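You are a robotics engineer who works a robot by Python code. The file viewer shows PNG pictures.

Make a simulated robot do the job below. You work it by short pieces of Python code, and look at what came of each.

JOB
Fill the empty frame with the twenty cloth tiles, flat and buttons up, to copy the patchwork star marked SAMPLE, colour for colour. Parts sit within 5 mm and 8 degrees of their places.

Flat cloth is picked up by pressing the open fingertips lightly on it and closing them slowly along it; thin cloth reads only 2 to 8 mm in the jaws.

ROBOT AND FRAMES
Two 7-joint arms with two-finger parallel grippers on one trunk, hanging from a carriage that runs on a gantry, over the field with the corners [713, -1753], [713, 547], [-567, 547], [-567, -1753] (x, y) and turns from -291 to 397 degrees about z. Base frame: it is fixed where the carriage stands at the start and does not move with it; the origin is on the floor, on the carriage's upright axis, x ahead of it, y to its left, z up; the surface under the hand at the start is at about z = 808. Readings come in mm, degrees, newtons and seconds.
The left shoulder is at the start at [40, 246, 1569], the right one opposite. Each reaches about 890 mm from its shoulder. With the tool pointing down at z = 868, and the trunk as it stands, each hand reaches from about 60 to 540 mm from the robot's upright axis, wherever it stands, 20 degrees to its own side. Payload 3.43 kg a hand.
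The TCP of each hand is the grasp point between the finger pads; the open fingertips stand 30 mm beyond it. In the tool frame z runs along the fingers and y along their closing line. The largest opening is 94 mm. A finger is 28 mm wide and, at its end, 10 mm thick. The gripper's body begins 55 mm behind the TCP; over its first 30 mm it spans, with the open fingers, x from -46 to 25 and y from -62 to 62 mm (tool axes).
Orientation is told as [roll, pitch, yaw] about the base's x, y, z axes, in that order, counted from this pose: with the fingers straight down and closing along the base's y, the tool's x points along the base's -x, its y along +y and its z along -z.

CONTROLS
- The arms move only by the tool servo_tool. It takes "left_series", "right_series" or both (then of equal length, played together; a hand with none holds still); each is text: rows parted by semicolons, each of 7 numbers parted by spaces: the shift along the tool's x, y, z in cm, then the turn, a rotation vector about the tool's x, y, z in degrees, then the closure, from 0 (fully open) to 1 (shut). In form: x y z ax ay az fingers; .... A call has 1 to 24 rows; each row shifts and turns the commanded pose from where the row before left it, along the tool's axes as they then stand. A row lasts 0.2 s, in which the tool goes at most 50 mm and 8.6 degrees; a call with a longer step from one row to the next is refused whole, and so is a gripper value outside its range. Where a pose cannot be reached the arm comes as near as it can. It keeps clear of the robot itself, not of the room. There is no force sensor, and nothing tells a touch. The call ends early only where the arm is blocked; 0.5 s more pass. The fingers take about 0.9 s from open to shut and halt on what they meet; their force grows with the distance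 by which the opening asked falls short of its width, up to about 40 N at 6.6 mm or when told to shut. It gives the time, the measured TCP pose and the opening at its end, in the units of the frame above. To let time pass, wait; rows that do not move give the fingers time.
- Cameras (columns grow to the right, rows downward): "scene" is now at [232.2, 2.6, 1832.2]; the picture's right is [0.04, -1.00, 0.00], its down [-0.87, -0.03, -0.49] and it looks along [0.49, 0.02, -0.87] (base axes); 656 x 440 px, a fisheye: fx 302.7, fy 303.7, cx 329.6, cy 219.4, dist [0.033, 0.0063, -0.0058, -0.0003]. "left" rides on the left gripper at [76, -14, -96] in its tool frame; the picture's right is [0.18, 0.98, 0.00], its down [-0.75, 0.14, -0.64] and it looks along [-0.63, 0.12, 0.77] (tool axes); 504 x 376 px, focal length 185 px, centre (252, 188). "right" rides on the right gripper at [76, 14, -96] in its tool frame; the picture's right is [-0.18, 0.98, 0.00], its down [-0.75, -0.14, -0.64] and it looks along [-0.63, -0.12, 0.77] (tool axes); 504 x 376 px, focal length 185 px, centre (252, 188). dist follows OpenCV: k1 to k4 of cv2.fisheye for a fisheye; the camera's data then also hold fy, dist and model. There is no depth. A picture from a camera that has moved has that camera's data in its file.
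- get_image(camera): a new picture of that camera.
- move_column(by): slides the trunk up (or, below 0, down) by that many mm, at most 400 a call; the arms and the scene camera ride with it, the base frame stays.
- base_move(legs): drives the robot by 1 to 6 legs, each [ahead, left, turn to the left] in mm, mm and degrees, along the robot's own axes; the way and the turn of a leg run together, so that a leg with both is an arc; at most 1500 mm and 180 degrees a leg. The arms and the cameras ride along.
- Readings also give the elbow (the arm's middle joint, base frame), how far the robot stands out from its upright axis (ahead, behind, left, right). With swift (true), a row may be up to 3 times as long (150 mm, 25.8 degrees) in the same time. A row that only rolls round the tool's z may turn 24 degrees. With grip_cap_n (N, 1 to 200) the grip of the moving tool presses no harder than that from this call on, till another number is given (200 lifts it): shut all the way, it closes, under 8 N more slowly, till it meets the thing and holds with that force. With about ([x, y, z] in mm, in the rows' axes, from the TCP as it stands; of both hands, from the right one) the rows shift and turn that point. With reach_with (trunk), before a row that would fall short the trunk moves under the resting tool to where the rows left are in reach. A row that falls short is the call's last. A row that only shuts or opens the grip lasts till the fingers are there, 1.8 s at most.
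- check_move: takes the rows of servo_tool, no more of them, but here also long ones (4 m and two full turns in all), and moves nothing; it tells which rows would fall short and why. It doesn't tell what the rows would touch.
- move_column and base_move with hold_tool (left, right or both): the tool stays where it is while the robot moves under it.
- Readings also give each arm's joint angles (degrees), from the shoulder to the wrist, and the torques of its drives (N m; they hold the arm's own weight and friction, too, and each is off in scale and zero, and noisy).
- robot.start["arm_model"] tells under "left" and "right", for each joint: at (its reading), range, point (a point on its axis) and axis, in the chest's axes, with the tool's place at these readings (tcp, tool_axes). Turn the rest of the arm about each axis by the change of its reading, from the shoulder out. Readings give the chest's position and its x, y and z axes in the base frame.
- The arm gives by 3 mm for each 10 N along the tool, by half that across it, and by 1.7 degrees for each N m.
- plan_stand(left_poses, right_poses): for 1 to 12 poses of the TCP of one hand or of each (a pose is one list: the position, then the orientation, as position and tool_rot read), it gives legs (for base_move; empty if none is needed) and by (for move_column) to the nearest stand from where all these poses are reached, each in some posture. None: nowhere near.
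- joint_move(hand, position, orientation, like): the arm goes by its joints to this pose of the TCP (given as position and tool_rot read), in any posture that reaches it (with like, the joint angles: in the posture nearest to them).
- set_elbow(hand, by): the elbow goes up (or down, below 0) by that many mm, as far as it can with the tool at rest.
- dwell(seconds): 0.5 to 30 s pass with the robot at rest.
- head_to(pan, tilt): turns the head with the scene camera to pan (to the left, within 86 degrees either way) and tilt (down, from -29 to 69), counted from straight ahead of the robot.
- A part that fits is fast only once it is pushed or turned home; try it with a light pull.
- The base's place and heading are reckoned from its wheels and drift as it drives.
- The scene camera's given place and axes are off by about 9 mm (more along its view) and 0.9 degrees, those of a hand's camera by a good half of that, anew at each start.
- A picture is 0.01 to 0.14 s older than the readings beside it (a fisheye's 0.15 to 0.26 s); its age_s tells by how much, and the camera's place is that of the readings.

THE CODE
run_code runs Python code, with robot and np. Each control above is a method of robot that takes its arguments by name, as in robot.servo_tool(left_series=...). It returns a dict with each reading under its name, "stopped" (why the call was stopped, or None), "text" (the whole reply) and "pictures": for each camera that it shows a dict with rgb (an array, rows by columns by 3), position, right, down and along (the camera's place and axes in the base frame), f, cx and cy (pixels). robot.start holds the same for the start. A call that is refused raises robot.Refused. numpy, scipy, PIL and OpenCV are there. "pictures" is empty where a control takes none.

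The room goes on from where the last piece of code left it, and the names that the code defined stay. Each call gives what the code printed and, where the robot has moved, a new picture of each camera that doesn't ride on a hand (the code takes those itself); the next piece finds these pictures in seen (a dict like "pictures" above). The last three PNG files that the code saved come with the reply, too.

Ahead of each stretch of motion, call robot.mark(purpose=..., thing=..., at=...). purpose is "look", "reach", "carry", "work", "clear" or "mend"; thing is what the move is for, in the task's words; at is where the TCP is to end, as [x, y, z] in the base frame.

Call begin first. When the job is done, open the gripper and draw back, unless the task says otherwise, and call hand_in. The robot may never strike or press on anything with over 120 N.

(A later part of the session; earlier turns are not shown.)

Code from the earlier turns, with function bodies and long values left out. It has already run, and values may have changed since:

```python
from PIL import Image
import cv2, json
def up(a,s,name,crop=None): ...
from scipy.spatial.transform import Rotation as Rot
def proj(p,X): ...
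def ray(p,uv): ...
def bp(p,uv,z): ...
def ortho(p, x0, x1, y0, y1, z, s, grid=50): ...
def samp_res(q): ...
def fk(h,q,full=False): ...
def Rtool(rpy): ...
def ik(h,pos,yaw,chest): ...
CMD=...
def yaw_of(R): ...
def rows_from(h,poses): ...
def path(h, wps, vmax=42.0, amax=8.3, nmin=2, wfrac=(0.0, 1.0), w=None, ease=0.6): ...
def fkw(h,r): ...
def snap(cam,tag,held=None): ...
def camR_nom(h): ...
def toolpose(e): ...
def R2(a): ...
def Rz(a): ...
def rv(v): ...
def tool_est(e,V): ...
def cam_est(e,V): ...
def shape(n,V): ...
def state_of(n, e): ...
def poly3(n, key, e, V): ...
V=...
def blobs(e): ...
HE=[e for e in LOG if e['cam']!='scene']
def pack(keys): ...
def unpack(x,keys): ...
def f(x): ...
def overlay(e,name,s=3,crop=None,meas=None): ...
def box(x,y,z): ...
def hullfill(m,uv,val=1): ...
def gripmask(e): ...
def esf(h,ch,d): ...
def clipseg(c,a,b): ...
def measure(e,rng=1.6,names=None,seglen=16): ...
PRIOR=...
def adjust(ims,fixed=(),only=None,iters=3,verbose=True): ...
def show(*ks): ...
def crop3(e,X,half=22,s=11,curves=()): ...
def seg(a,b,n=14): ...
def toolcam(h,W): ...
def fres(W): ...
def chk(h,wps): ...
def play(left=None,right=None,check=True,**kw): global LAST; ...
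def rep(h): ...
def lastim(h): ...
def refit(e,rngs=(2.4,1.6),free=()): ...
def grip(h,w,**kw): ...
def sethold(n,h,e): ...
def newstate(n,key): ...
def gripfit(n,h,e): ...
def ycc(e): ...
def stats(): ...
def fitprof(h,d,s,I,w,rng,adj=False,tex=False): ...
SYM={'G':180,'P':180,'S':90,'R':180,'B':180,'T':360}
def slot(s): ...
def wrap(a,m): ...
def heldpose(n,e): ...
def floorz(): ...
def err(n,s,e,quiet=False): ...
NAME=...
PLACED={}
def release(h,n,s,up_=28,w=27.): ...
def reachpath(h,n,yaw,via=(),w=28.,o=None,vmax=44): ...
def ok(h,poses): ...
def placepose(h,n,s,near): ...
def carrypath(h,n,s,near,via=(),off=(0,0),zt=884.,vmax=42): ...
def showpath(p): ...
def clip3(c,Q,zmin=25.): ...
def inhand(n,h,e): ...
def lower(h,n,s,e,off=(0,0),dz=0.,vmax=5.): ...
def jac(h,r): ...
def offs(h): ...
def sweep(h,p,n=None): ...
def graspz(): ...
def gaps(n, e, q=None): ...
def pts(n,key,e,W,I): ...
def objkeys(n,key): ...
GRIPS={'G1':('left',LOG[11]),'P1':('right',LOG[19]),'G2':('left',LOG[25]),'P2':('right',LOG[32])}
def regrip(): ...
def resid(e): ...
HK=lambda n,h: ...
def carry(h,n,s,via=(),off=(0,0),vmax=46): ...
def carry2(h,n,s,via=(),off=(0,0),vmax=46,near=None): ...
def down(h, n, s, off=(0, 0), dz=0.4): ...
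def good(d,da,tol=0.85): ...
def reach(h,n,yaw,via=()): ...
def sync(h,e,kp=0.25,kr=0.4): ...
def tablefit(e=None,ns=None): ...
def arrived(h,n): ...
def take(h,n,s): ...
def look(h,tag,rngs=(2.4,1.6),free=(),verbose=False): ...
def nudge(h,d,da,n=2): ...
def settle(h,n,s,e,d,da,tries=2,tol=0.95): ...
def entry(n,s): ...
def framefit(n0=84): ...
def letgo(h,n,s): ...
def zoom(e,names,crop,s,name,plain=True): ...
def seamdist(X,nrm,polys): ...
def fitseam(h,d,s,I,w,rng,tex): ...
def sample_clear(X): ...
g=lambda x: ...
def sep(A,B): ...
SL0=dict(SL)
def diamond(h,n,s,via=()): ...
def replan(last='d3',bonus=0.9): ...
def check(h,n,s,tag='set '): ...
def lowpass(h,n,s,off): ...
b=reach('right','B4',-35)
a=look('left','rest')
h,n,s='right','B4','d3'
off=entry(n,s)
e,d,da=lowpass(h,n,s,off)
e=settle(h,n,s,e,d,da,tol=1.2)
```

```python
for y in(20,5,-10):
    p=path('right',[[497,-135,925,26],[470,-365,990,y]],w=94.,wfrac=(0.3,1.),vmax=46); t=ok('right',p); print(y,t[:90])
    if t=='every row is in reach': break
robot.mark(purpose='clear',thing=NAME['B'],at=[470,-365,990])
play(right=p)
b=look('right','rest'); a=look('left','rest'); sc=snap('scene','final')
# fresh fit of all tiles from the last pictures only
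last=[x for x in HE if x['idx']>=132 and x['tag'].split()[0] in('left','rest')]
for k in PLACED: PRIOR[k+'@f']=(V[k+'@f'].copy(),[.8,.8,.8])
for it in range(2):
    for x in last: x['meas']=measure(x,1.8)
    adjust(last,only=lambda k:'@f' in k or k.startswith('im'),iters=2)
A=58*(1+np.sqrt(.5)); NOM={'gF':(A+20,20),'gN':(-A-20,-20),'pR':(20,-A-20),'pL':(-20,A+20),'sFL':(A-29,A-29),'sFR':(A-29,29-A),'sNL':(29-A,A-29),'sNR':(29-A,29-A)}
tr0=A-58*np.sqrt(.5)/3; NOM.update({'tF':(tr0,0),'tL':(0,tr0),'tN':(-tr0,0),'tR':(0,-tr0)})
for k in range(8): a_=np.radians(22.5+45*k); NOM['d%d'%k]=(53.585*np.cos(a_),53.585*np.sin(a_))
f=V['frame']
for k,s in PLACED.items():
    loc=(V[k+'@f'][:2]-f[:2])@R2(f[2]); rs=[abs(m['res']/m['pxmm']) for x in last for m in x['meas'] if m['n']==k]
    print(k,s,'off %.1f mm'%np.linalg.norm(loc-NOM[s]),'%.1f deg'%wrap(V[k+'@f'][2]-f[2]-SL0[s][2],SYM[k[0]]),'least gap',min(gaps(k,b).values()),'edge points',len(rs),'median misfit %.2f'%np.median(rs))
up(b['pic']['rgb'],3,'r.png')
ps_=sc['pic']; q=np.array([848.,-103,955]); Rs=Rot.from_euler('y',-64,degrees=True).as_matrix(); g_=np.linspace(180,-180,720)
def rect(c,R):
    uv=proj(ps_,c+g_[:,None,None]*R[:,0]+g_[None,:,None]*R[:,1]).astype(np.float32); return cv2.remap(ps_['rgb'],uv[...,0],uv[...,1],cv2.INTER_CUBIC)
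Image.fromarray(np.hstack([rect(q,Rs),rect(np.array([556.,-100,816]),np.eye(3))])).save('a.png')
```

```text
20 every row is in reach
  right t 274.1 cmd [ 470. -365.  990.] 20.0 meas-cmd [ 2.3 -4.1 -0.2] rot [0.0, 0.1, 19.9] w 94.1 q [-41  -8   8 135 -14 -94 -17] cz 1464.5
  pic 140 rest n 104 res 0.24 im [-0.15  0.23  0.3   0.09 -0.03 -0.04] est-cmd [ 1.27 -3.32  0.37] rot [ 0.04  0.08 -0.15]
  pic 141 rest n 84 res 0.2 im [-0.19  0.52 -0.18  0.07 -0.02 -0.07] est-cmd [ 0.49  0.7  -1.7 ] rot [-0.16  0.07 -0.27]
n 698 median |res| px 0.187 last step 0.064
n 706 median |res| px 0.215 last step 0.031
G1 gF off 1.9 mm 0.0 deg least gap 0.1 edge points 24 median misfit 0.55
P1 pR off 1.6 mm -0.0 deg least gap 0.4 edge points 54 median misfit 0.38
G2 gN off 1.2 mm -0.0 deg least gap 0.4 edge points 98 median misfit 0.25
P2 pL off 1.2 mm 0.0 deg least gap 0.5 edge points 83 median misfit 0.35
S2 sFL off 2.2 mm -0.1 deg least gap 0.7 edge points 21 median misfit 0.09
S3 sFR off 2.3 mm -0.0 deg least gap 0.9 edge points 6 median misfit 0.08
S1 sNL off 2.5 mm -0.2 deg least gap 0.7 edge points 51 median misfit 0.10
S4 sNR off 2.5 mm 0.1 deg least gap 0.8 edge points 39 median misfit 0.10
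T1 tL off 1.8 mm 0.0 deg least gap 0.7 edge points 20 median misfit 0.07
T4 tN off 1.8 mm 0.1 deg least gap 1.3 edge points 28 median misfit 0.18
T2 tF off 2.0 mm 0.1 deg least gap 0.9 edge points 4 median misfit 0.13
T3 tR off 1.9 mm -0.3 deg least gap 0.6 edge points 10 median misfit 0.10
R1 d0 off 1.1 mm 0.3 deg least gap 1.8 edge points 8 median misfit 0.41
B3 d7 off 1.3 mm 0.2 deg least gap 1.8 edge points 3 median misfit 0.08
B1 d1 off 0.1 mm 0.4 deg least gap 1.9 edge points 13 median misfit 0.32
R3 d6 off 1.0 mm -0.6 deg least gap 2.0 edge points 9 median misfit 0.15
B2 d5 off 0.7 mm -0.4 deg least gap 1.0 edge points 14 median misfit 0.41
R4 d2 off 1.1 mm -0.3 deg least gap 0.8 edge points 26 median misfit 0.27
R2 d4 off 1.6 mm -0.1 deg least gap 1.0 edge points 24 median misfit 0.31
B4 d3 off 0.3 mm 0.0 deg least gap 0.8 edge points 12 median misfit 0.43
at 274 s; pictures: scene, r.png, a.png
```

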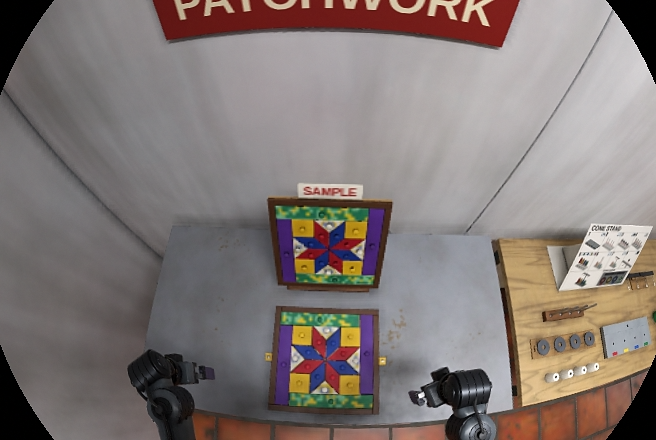

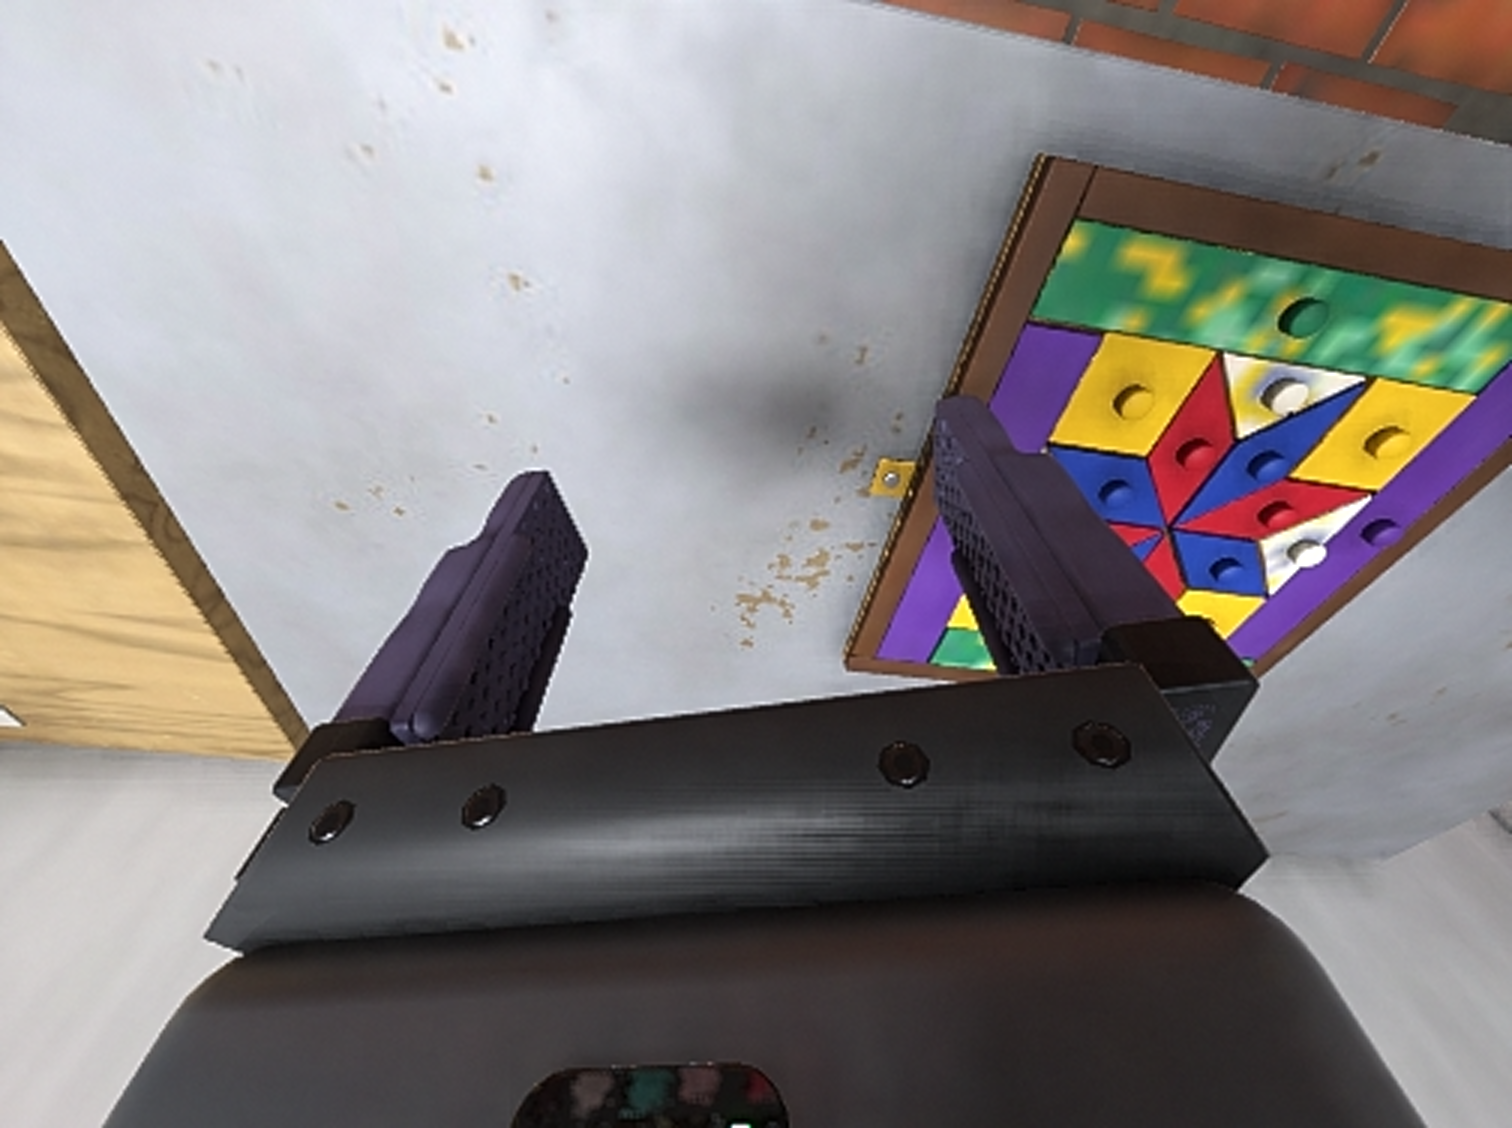

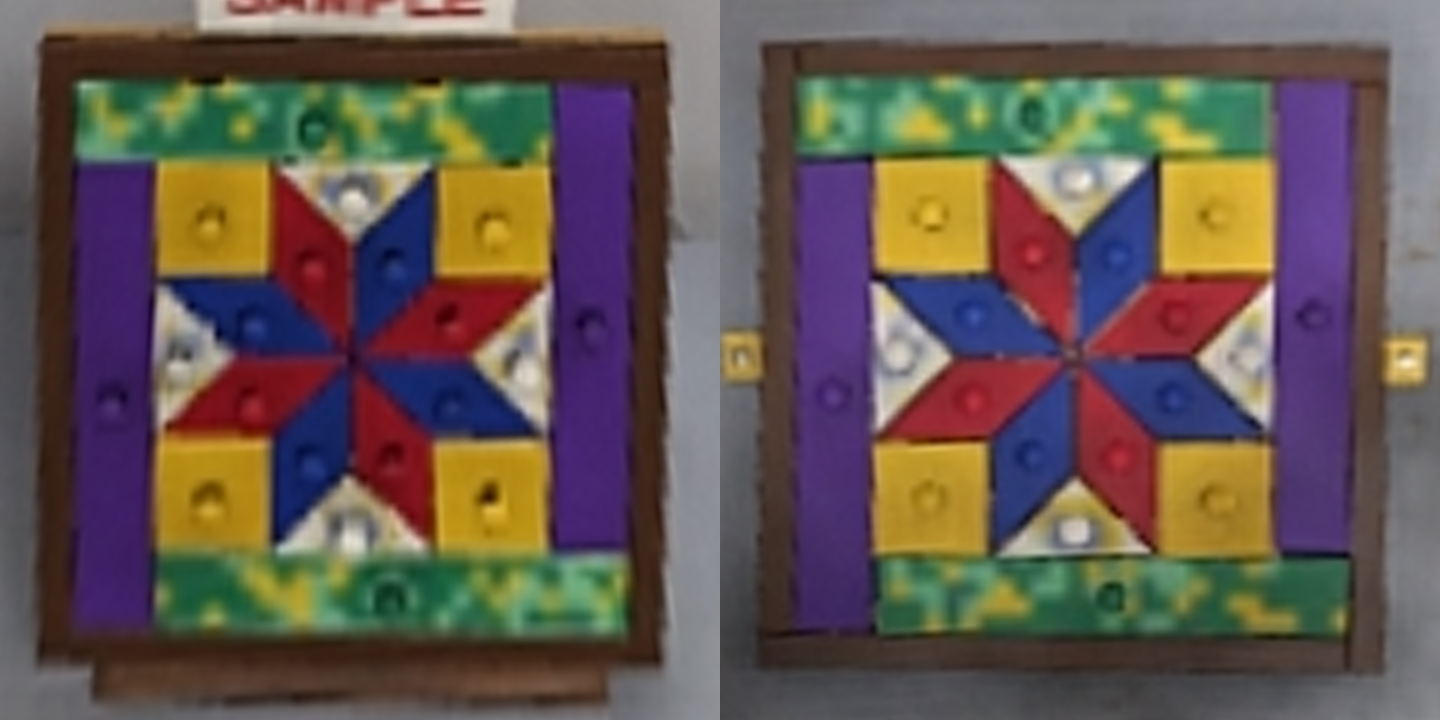

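Request:
hand_in()

```text
Handed in.
```

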